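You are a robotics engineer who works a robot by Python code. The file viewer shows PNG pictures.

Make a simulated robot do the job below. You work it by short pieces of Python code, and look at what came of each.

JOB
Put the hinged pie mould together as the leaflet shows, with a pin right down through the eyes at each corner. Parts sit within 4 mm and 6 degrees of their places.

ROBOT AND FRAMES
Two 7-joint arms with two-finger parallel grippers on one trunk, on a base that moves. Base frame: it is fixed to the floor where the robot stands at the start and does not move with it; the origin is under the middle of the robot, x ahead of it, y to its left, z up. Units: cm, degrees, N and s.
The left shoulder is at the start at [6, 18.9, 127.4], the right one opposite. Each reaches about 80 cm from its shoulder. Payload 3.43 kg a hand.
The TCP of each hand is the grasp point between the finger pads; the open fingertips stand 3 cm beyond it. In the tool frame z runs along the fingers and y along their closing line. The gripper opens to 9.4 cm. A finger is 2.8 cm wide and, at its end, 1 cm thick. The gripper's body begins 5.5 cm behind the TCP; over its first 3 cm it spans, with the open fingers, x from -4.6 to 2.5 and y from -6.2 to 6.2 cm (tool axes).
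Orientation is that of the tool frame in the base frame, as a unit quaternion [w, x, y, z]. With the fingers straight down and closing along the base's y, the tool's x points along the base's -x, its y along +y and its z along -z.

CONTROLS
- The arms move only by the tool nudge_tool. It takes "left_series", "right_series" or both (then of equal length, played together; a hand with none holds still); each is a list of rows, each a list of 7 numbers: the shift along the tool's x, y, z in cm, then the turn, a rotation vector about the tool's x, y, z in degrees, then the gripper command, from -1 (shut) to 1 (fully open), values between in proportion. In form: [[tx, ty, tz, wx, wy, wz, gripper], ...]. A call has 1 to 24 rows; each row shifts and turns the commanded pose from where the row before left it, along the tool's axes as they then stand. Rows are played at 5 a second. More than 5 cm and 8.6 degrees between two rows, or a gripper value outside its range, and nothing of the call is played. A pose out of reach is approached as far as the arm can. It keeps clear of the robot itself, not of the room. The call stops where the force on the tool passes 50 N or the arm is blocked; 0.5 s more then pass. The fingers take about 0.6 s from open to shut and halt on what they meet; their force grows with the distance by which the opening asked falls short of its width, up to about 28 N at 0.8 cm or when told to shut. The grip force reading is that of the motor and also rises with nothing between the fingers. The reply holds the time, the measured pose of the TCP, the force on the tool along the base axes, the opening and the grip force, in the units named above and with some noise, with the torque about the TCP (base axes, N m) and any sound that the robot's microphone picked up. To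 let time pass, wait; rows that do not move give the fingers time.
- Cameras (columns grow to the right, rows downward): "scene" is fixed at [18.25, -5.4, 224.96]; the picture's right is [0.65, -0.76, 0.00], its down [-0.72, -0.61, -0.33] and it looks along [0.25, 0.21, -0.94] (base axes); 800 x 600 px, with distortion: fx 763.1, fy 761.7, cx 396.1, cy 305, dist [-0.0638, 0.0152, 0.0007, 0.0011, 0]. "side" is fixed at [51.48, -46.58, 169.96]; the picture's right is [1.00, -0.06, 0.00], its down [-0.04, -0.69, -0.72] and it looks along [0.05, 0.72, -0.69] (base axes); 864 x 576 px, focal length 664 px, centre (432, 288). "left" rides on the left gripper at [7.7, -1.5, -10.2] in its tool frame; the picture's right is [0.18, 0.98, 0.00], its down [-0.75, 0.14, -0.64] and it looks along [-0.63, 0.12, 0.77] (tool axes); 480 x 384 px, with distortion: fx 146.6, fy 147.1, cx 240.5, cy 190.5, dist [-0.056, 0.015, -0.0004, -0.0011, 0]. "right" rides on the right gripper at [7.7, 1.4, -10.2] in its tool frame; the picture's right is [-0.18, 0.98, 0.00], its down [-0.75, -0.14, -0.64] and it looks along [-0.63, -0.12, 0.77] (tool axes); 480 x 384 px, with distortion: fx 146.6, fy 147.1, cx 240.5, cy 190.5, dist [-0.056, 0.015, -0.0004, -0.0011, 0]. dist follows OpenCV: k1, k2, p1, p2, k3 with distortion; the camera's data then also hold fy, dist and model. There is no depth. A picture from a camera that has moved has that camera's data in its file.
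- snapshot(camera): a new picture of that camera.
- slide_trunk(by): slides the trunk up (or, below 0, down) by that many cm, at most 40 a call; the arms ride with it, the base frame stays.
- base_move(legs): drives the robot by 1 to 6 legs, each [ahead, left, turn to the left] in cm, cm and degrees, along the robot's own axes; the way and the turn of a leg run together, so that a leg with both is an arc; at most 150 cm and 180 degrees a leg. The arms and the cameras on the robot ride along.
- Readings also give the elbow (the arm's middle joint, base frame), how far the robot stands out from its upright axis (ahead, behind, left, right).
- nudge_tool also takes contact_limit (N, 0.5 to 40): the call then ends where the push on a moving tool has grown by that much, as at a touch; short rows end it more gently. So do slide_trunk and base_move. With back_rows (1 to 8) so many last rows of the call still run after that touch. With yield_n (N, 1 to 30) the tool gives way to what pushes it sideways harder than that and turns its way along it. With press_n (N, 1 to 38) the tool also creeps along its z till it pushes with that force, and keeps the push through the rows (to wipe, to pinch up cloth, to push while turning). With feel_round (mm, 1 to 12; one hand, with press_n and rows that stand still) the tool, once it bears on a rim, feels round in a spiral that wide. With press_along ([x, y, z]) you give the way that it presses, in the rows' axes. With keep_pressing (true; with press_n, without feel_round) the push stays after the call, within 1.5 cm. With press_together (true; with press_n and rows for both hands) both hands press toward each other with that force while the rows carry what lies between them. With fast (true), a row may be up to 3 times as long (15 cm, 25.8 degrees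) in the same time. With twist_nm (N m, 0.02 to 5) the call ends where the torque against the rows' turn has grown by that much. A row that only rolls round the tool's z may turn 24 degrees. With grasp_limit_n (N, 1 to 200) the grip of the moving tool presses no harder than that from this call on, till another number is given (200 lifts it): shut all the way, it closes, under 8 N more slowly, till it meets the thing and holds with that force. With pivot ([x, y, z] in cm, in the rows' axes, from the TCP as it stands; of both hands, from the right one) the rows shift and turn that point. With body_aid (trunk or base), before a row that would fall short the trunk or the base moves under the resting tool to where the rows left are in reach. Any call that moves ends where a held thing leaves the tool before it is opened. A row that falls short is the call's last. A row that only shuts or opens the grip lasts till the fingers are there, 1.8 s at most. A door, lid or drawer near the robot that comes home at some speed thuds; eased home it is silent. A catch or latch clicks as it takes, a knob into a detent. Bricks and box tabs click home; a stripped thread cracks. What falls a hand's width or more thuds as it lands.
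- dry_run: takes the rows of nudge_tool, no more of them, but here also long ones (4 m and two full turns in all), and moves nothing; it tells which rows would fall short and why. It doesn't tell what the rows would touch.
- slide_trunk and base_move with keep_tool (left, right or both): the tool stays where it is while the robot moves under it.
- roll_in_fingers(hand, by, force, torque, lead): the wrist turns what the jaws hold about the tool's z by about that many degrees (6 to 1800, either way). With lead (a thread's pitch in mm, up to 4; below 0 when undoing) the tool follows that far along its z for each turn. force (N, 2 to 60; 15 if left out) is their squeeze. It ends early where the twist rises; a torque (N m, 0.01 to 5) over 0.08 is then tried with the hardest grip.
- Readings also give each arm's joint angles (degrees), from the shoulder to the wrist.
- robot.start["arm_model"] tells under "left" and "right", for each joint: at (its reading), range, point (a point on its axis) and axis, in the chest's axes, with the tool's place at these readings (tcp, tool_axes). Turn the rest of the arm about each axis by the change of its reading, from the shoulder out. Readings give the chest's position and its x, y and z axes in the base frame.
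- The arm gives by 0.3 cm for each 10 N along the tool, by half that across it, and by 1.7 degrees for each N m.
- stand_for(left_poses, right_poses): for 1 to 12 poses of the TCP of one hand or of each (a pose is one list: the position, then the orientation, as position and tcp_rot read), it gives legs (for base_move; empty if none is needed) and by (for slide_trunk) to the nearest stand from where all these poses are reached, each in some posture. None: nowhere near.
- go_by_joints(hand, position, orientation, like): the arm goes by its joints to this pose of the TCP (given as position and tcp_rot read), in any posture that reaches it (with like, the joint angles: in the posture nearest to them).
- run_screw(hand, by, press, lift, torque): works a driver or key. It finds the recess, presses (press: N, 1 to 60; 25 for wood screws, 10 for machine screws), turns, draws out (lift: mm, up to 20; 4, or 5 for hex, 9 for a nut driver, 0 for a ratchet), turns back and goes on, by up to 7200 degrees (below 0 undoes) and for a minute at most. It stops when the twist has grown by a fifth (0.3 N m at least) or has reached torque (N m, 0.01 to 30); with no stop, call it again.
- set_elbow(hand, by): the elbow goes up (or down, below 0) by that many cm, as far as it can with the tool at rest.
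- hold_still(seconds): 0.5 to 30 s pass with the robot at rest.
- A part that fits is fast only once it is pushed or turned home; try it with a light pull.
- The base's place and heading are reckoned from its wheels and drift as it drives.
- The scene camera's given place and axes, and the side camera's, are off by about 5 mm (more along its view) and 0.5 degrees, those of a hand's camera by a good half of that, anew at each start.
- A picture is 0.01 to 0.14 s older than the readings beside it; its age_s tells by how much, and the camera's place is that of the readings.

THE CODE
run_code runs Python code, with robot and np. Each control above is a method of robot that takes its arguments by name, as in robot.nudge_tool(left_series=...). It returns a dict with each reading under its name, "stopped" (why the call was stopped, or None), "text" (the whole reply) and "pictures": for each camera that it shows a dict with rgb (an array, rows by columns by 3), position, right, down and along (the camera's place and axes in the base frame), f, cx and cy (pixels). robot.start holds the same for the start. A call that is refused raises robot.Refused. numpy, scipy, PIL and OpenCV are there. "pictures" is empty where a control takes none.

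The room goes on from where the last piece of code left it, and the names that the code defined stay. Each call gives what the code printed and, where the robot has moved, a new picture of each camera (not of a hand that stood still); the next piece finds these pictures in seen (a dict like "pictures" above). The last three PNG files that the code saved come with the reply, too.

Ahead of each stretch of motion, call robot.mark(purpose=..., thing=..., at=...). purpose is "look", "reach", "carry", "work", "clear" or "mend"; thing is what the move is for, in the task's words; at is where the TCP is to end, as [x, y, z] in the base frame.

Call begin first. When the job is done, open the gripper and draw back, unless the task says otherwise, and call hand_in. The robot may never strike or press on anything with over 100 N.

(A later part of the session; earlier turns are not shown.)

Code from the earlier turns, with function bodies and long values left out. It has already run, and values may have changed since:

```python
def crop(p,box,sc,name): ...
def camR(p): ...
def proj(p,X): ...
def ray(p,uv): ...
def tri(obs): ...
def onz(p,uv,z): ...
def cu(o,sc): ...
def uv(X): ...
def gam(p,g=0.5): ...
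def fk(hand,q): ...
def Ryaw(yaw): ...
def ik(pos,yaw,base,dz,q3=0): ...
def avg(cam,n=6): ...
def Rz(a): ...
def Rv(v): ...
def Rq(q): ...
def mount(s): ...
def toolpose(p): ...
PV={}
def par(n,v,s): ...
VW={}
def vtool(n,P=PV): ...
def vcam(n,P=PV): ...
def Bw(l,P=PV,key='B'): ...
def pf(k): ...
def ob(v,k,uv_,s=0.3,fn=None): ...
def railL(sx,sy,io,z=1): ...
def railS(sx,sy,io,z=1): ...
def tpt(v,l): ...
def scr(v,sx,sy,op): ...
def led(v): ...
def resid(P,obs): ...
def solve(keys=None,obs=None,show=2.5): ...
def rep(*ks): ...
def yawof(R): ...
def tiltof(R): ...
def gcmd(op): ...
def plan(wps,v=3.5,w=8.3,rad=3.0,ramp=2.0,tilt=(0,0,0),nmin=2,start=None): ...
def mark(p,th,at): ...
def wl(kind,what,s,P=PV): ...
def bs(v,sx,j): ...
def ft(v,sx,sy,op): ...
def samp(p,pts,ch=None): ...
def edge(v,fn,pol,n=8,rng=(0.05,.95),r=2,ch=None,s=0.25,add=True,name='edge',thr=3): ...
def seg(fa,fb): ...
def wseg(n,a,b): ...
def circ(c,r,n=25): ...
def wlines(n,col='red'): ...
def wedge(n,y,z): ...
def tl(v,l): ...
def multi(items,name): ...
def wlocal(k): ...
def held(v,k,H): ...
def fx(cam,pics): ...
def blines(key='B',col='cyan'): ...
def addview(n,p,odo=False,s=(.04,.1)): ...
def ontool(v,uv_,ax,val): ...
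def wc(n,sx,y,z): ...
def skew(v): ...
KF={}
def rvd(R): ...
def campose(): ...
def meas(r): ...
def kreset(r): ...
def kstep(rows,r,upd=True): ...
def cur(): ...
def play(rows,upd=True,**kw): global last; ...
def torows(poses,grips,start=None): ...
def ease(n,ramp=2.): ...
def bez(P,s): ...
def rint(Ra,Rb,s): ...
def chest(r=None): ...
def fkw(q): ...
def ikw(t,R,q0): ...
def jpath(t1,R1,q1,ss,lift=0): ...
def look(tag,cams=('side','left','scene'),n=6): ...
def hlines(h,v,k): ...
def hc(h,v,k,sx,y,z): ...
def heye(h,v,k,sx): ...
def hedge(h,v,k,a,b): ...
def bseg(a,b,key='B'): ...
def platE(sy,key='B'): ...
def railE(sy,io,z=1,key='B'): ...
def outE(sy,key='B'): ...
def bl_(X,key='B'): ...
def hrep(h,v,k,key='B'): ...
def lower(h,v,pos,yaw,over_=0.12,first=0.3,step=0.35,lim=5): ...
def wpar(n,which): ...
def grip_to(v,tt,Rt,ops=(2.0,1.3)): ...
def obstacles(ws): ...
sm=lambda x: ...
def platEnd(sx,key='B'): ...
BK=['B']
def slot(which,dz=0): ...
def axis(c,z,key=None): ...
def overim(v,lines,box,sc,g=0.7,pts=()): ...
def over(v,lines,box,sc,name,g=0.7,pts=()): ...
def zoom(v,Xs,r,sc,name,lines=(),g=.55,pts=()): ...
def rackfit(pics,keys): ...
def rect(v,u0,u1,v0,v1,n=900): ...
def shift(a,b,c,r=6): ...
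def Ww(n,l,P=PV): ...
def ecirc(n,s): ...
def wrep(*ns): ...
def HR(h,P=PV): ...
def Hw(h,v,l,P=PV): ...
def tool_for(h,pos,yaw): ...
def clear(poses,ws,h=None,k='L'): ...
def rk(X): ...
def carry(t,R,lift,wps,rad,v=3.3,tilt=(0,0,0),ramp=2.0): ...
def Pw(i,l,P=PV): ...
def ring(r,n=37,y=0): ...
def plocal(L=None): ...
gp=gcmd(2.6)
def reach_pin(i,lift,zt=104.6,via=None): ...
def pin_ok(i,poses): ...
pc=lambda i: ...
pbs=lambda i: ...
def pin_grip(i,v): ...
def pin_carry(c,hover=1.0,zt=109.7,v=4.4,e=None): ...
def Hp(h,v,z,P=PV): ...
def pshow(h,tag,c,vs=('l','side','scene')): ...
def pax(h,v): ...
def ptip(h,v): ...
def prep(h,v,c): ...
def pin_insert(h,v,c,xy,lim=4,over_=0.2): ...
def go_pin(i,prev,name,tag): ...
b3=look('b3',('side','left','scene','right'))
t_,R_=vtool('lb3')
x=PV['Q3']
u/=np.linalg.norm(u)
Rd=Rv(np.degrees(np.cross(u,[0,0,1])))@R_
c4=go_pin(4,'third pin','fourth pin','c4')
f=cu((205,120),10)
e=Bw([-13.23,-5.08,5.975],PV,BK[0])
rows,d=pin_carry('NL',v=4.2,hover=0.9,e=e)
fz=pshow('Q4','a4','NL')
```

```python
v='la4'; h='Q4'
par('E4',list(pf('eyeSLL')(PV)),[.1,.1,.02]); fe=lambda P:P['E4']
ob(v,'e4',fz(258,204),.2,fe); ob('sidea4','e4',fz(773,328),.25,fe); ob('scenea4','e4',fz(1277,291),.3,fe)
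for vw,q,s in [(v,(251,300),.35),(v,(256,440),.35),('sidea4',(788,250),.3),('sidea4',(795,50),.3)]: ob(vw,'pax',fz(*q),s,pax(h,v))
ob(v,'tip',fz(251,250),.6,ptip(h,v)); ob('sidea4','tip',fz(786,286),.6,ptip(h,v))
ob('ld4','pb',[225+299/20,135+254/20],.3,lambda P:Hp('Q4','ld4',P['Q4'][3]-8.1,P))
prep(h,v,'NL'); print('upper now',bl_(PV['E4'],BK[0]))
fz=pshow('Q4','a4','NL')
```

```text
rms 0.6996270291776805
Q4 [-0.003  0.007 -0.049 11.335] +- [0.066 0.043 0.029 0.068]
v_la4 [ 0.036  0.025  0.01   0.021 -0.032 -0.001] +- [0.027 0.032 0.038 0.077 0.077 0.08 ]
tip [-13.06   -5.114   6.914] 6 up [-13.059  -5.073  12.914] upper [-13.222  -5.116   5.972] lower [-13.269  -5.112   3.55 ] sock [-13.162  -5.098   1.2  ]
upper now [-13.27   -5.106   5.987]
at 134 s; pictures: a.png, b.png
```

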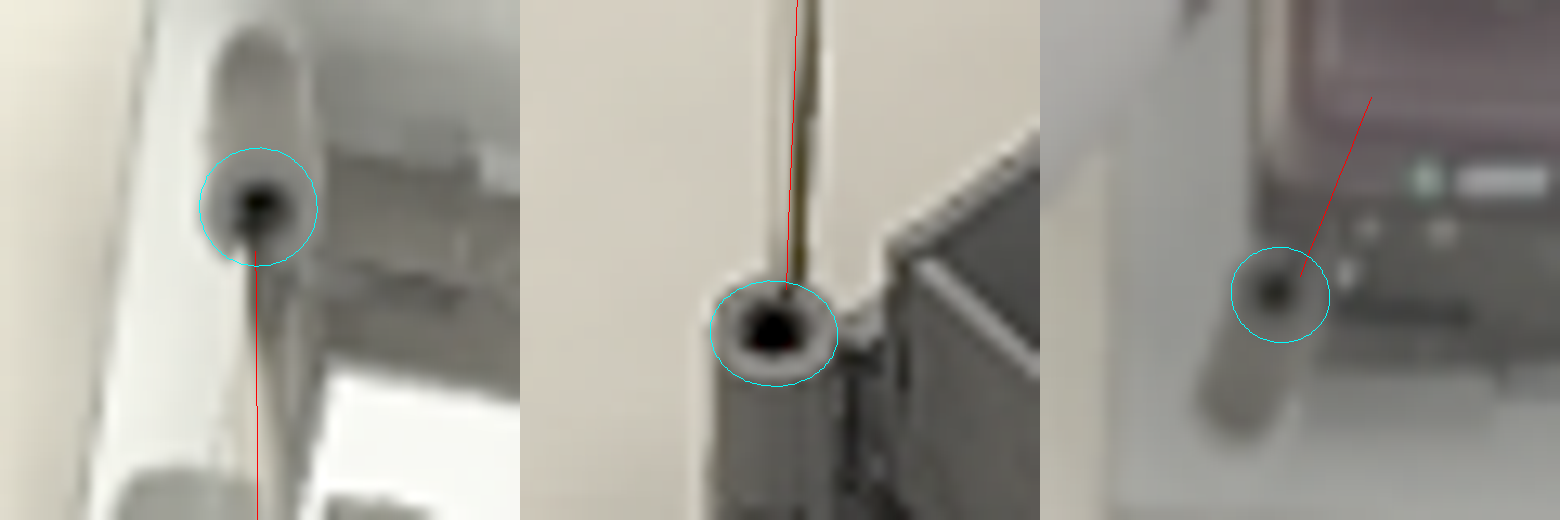

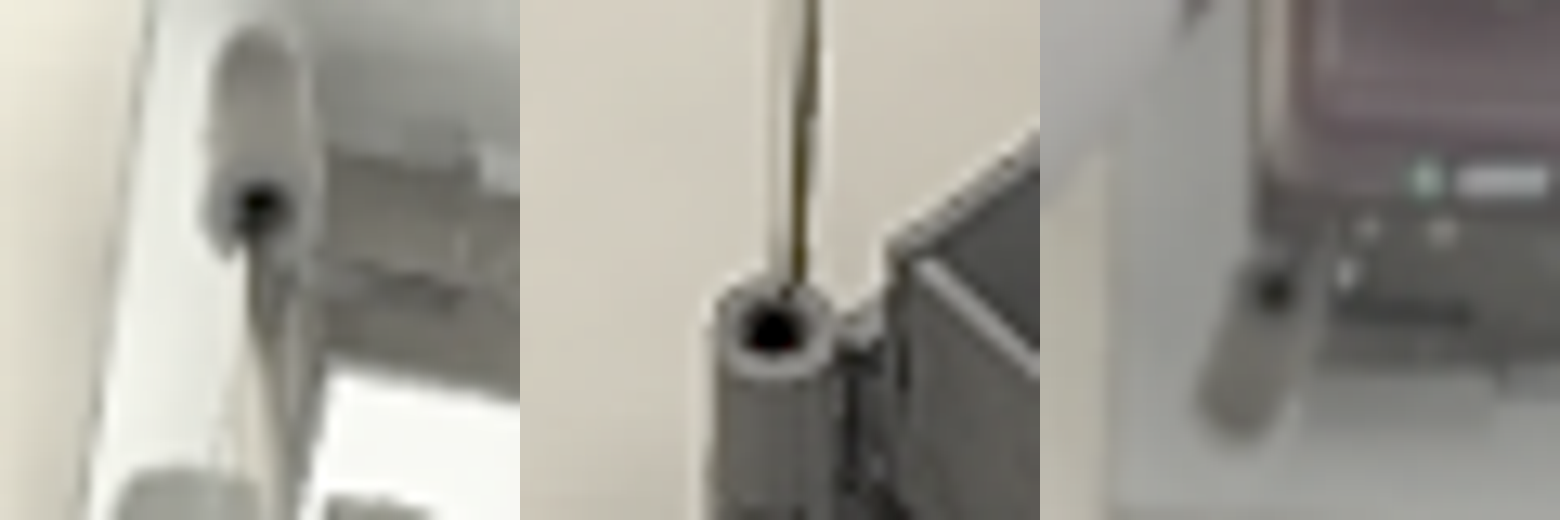

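```python
dd=robot.dry_run(left_series=[[0.17,0,.15,0,0,0,-1]]+[[0,0,.5,0,0,0,-1]]*14)['text']; print(dd); assert 'every row' in dd
mark('work','fourth pin',axis('NL',11.35)); r=pin_insert('Q4','la4','NL',(-13.22,-5.10))
e4=look('e4'); m=axis('NL',5)
zoom(['le4','sidee4','scenee4'],[m]*3,40,6,'a.png');
```

```text
every row is in reach
n 18 | tcp [58.025  7.344 99.949] yaw -52.75 tilt [ 0.208 -0.136] innov None 
  F [0.3, 0.2, 0.4] M [-0.13, 0.01, 0.0] op 0.32 27.9 q [23.2, 19.9, 59.7, 99.1, -9.9, 1.0, -41.0]
   > stopped in row 18 (left hand): the force on the tool changed by as much as was asked; the commanded pose now lies on the row's line, as far along as the tool got
tip now [-13.298  -5.069   0.086]
at 138 s; pictures: scene, left, side, a.png
```

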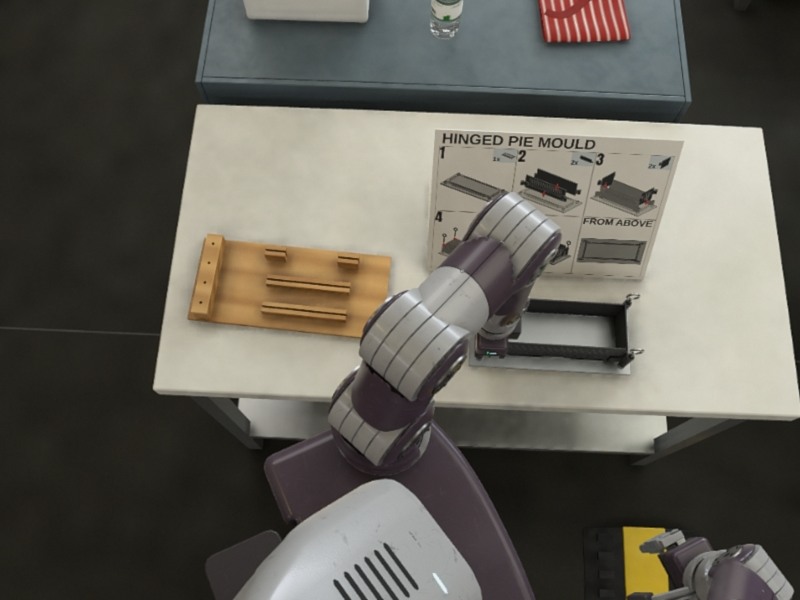

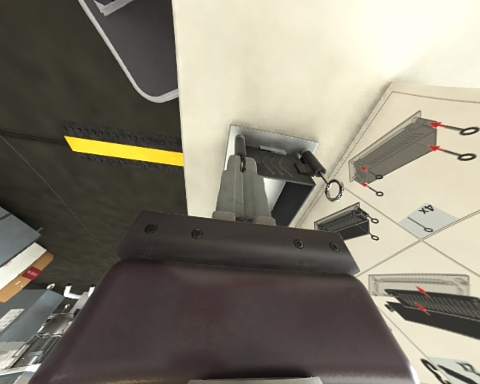

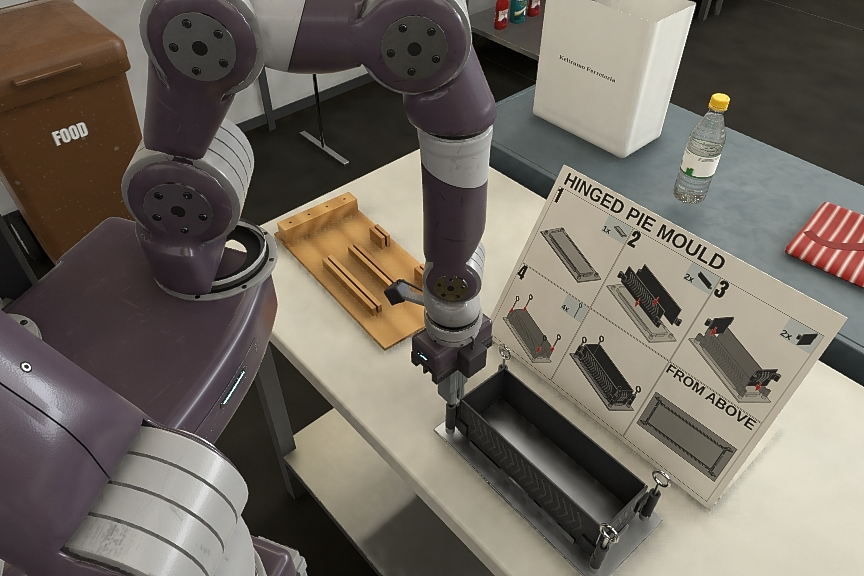

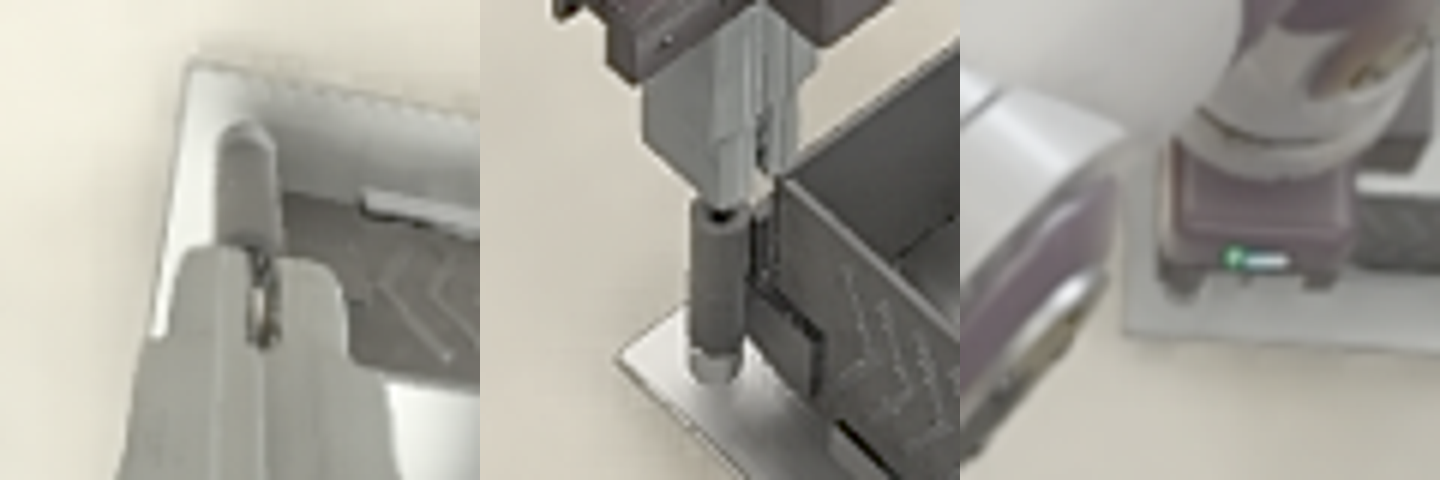

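```python
t,R=cur(); y0=yawof(R); end=t+[-3,13,16]
rows,poses=carry(t,R,[.6,2.0,4.0],[[t[0],t[1],t[2]+9,y0,gp],[*end,y0+10,1]],[(4,5)],v=4.0,ramp=3.5)
rows=[[0]*6+[gp]]+rows
for i,r_ in enumerate(rows): r_[6]=float(gp if i<4 else min(1,gp+(1-gp)*(i-3)/4))
print(np.array([q-t for q,_ in poses]).round(1),[round(r_[6],2) for r_ in rows])
dd=robot.dry_run(left_series=rows)['text']; print(dd); assert 'every row' in dd
mark('clear','fourth pin',end); play(rows)
fin=look('fin',('side','left','scene','right'))
crop(gam(fin['side'],.7),(425,335,685,576),5,'a.png'); crop(gam(fin['scene'],.7),(460,275,660,385),7,'b.png')
```

```text
[[ 0.   0.   0.6]
 [ 0.   0.   2. ]
 [ 0.   0.   4. ]
 [-0.   0.2  6.6]
 [-0.5  2.2  9.8]
 [-1.2  5.4 11.9]
 [-2.   8.7 13.7]
 [-2.6 11.1 15. ]
 [-2.9 12.5 15.7]
 [-3.  13.  16. ]] [-0.45, -0.45, -0.45, -0.45, -0.09, 0.28, 0.64, 1.0, 1.0, 1.0, 1.0]
every row is in reach
n 11 | tcp [ 54.969  20.416 115.845] yaw -42.99 tilt [-0.05  -0.156] innov [-0.081  0.093 -0.142 -0.044 -0.239 -0.405] 
  F [0.1, -0.3, 0.1] M [0.01, 0.05, -0.05] op 9.38 0.1 q [53.5, 1.1, 33.6, 122.6, 0.5, 22.5, -72.0]
at 142 s; pictures: scene, left, side, a.png, b.png
```

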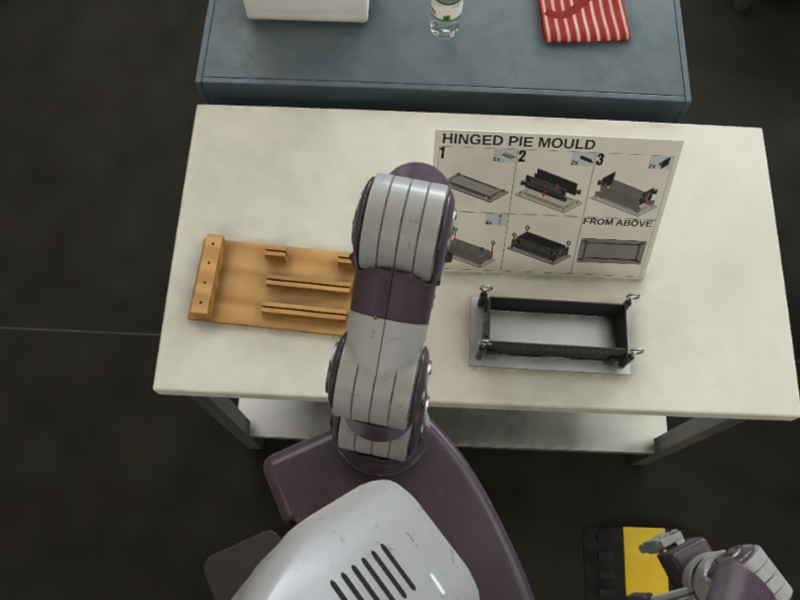

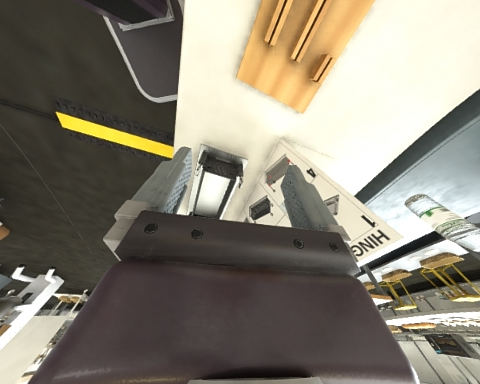

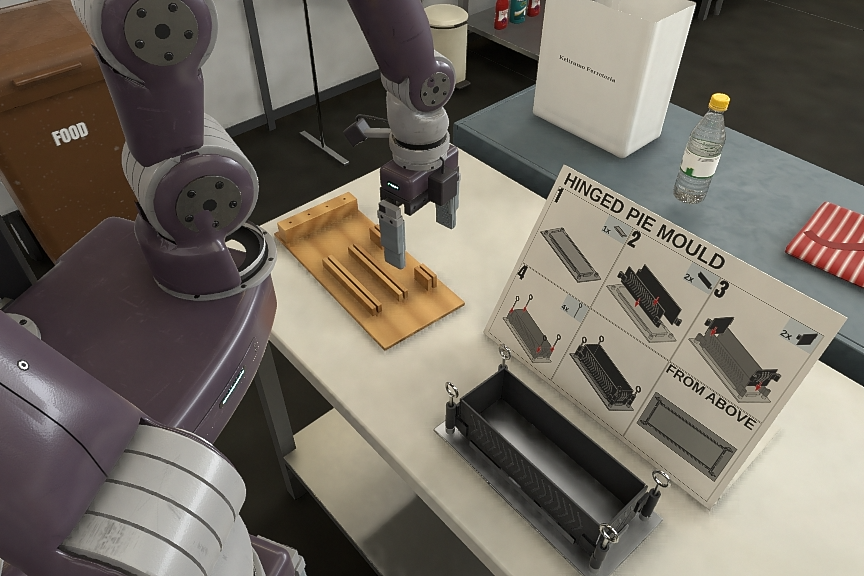

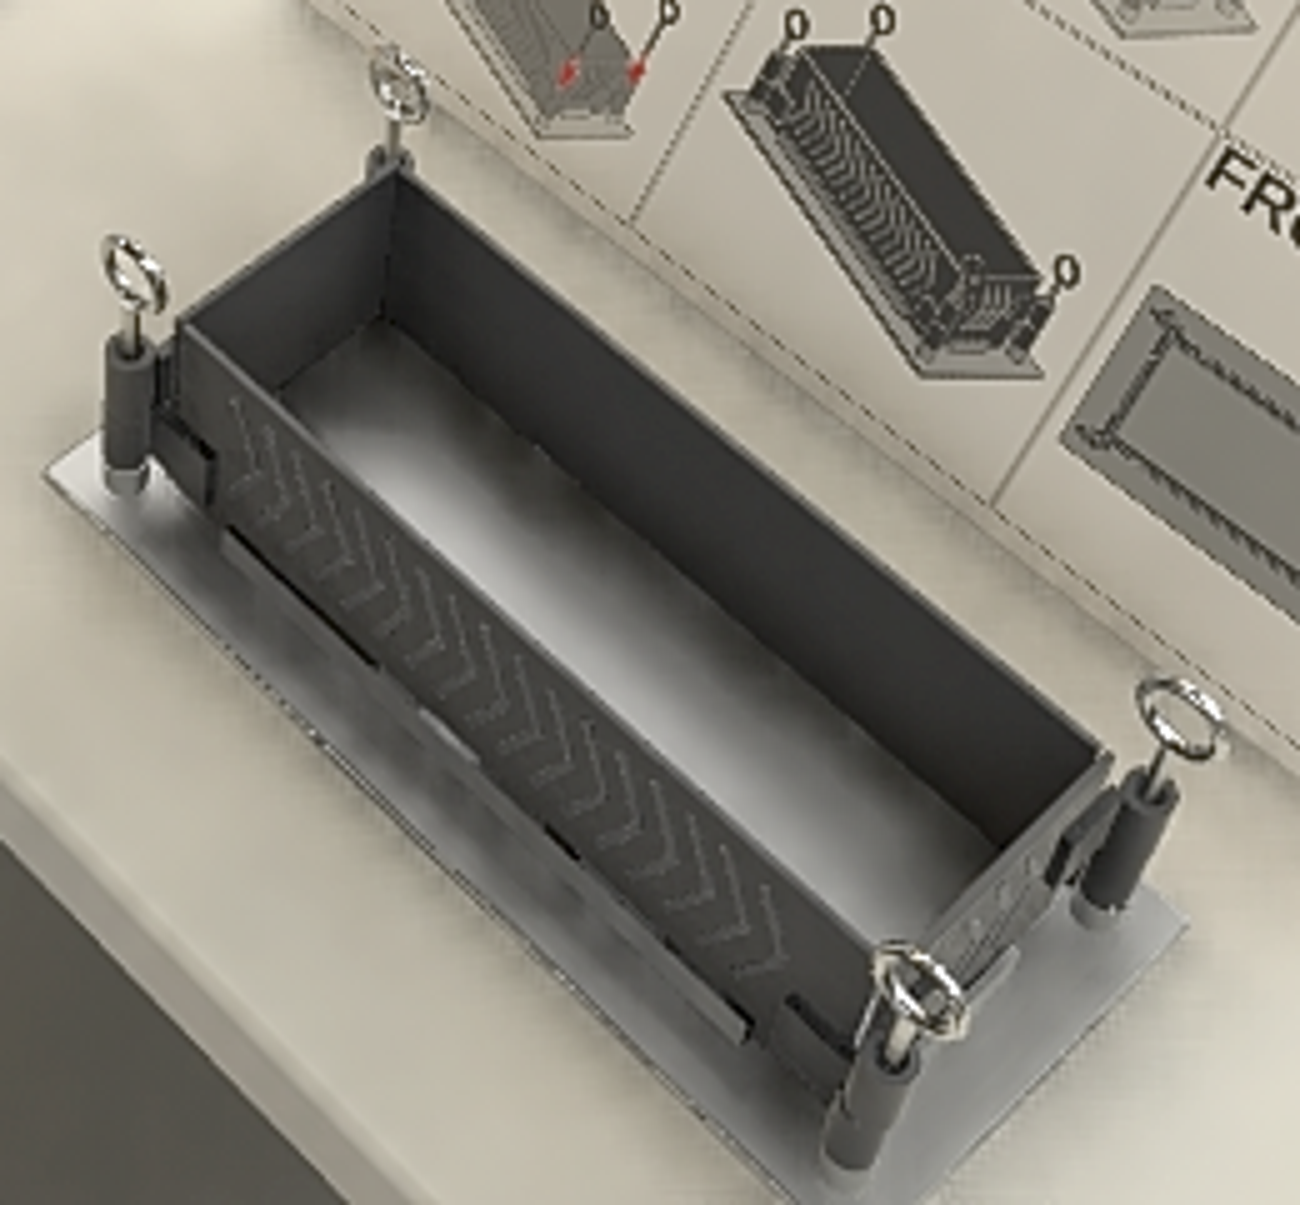

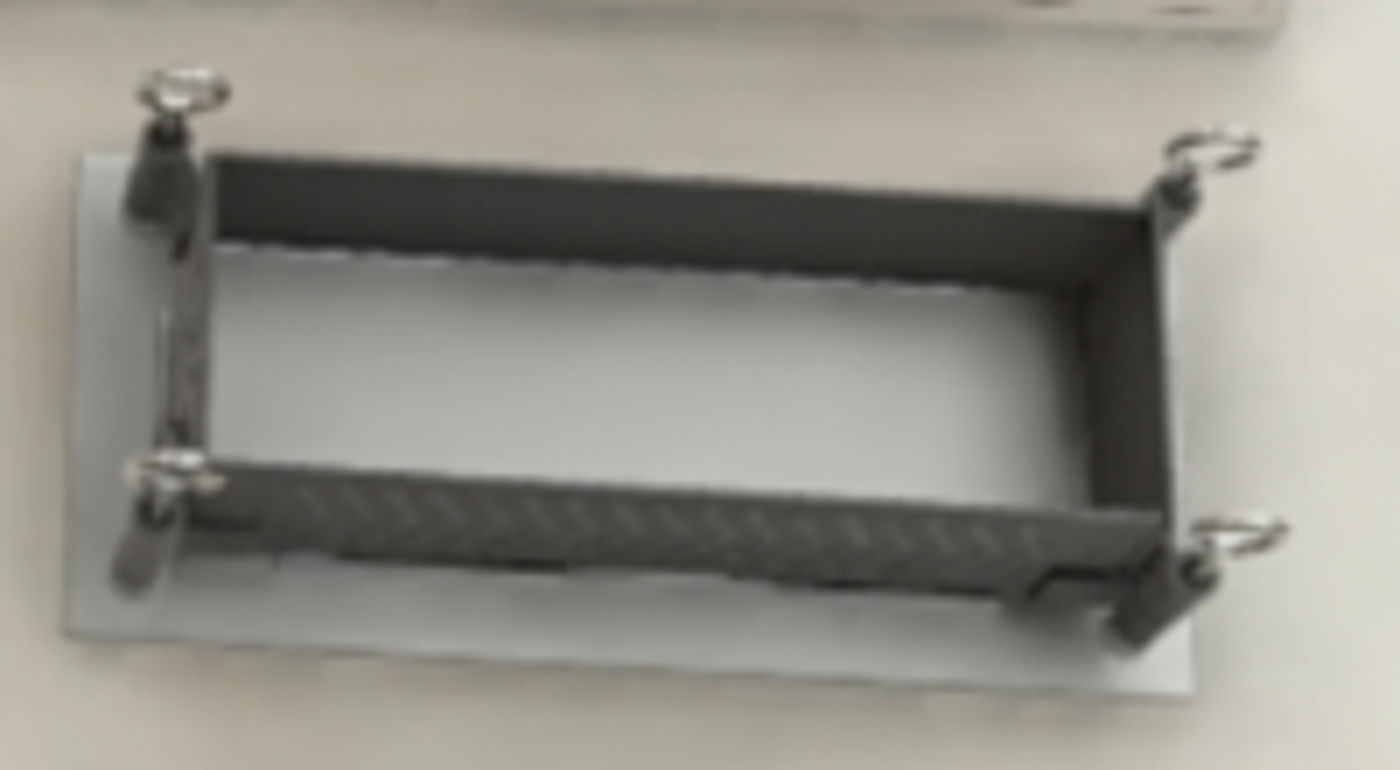

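```python
ls=[]
for c in ('FL','NL','FR','NR'):
    a=bl_(axis(c,9.45),BK[0]); th=np.linspace(0,2*np.pi,40)
    ls.append(np.array([Bw([a[0]+1.05*np.cos(q),a[1],9.45+1.05*np.sin(q)],PV,BK[0]) for q in th])); ls.append(np.array([axis(c,0),axis(c,8.4)]))
Xs=[axis(c,8.6) for c in ('FL','NL','FR','NR')]
zoom(['sidefin']*4,Xs,20,10,'a.png',ls); zoom(['scenefin']*4,Xs,14,14,'b.png',ls)
```

```text
at 142 s; pictures: a.png, b.png
```

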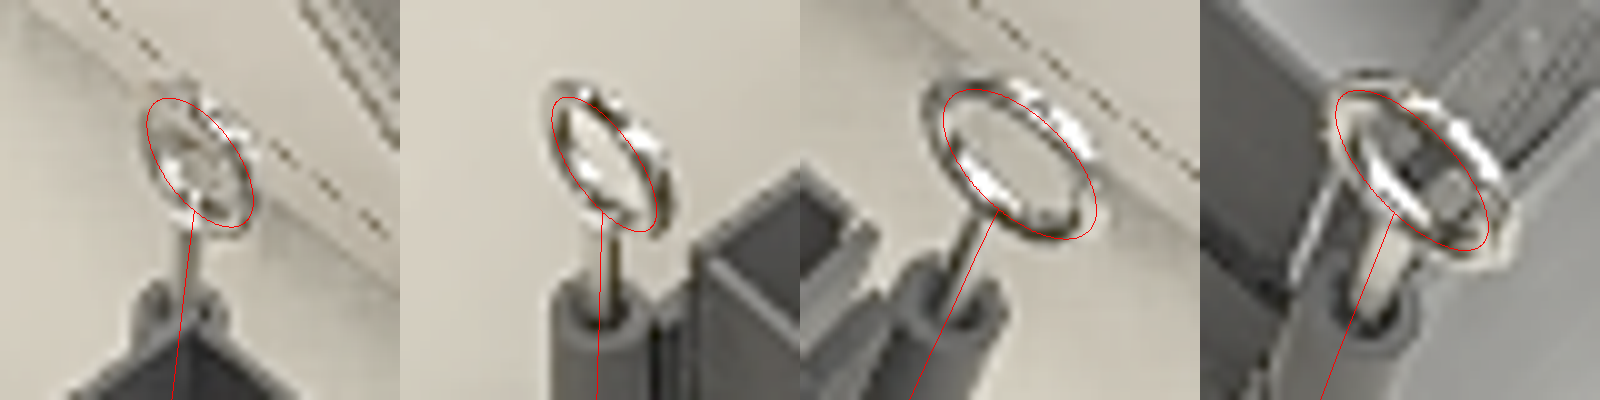

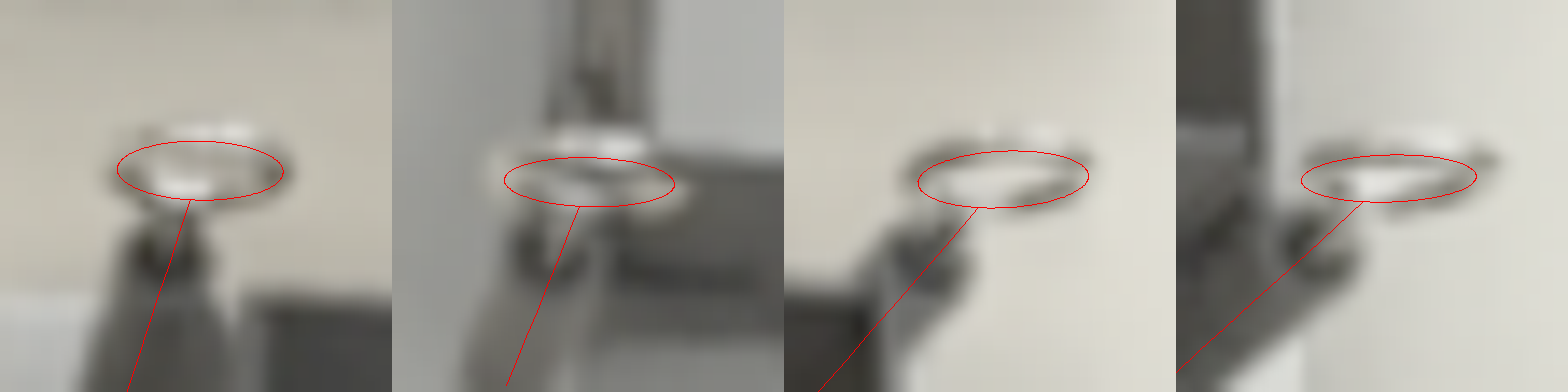

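Request:
hand_in()

```text
Handed in.
```

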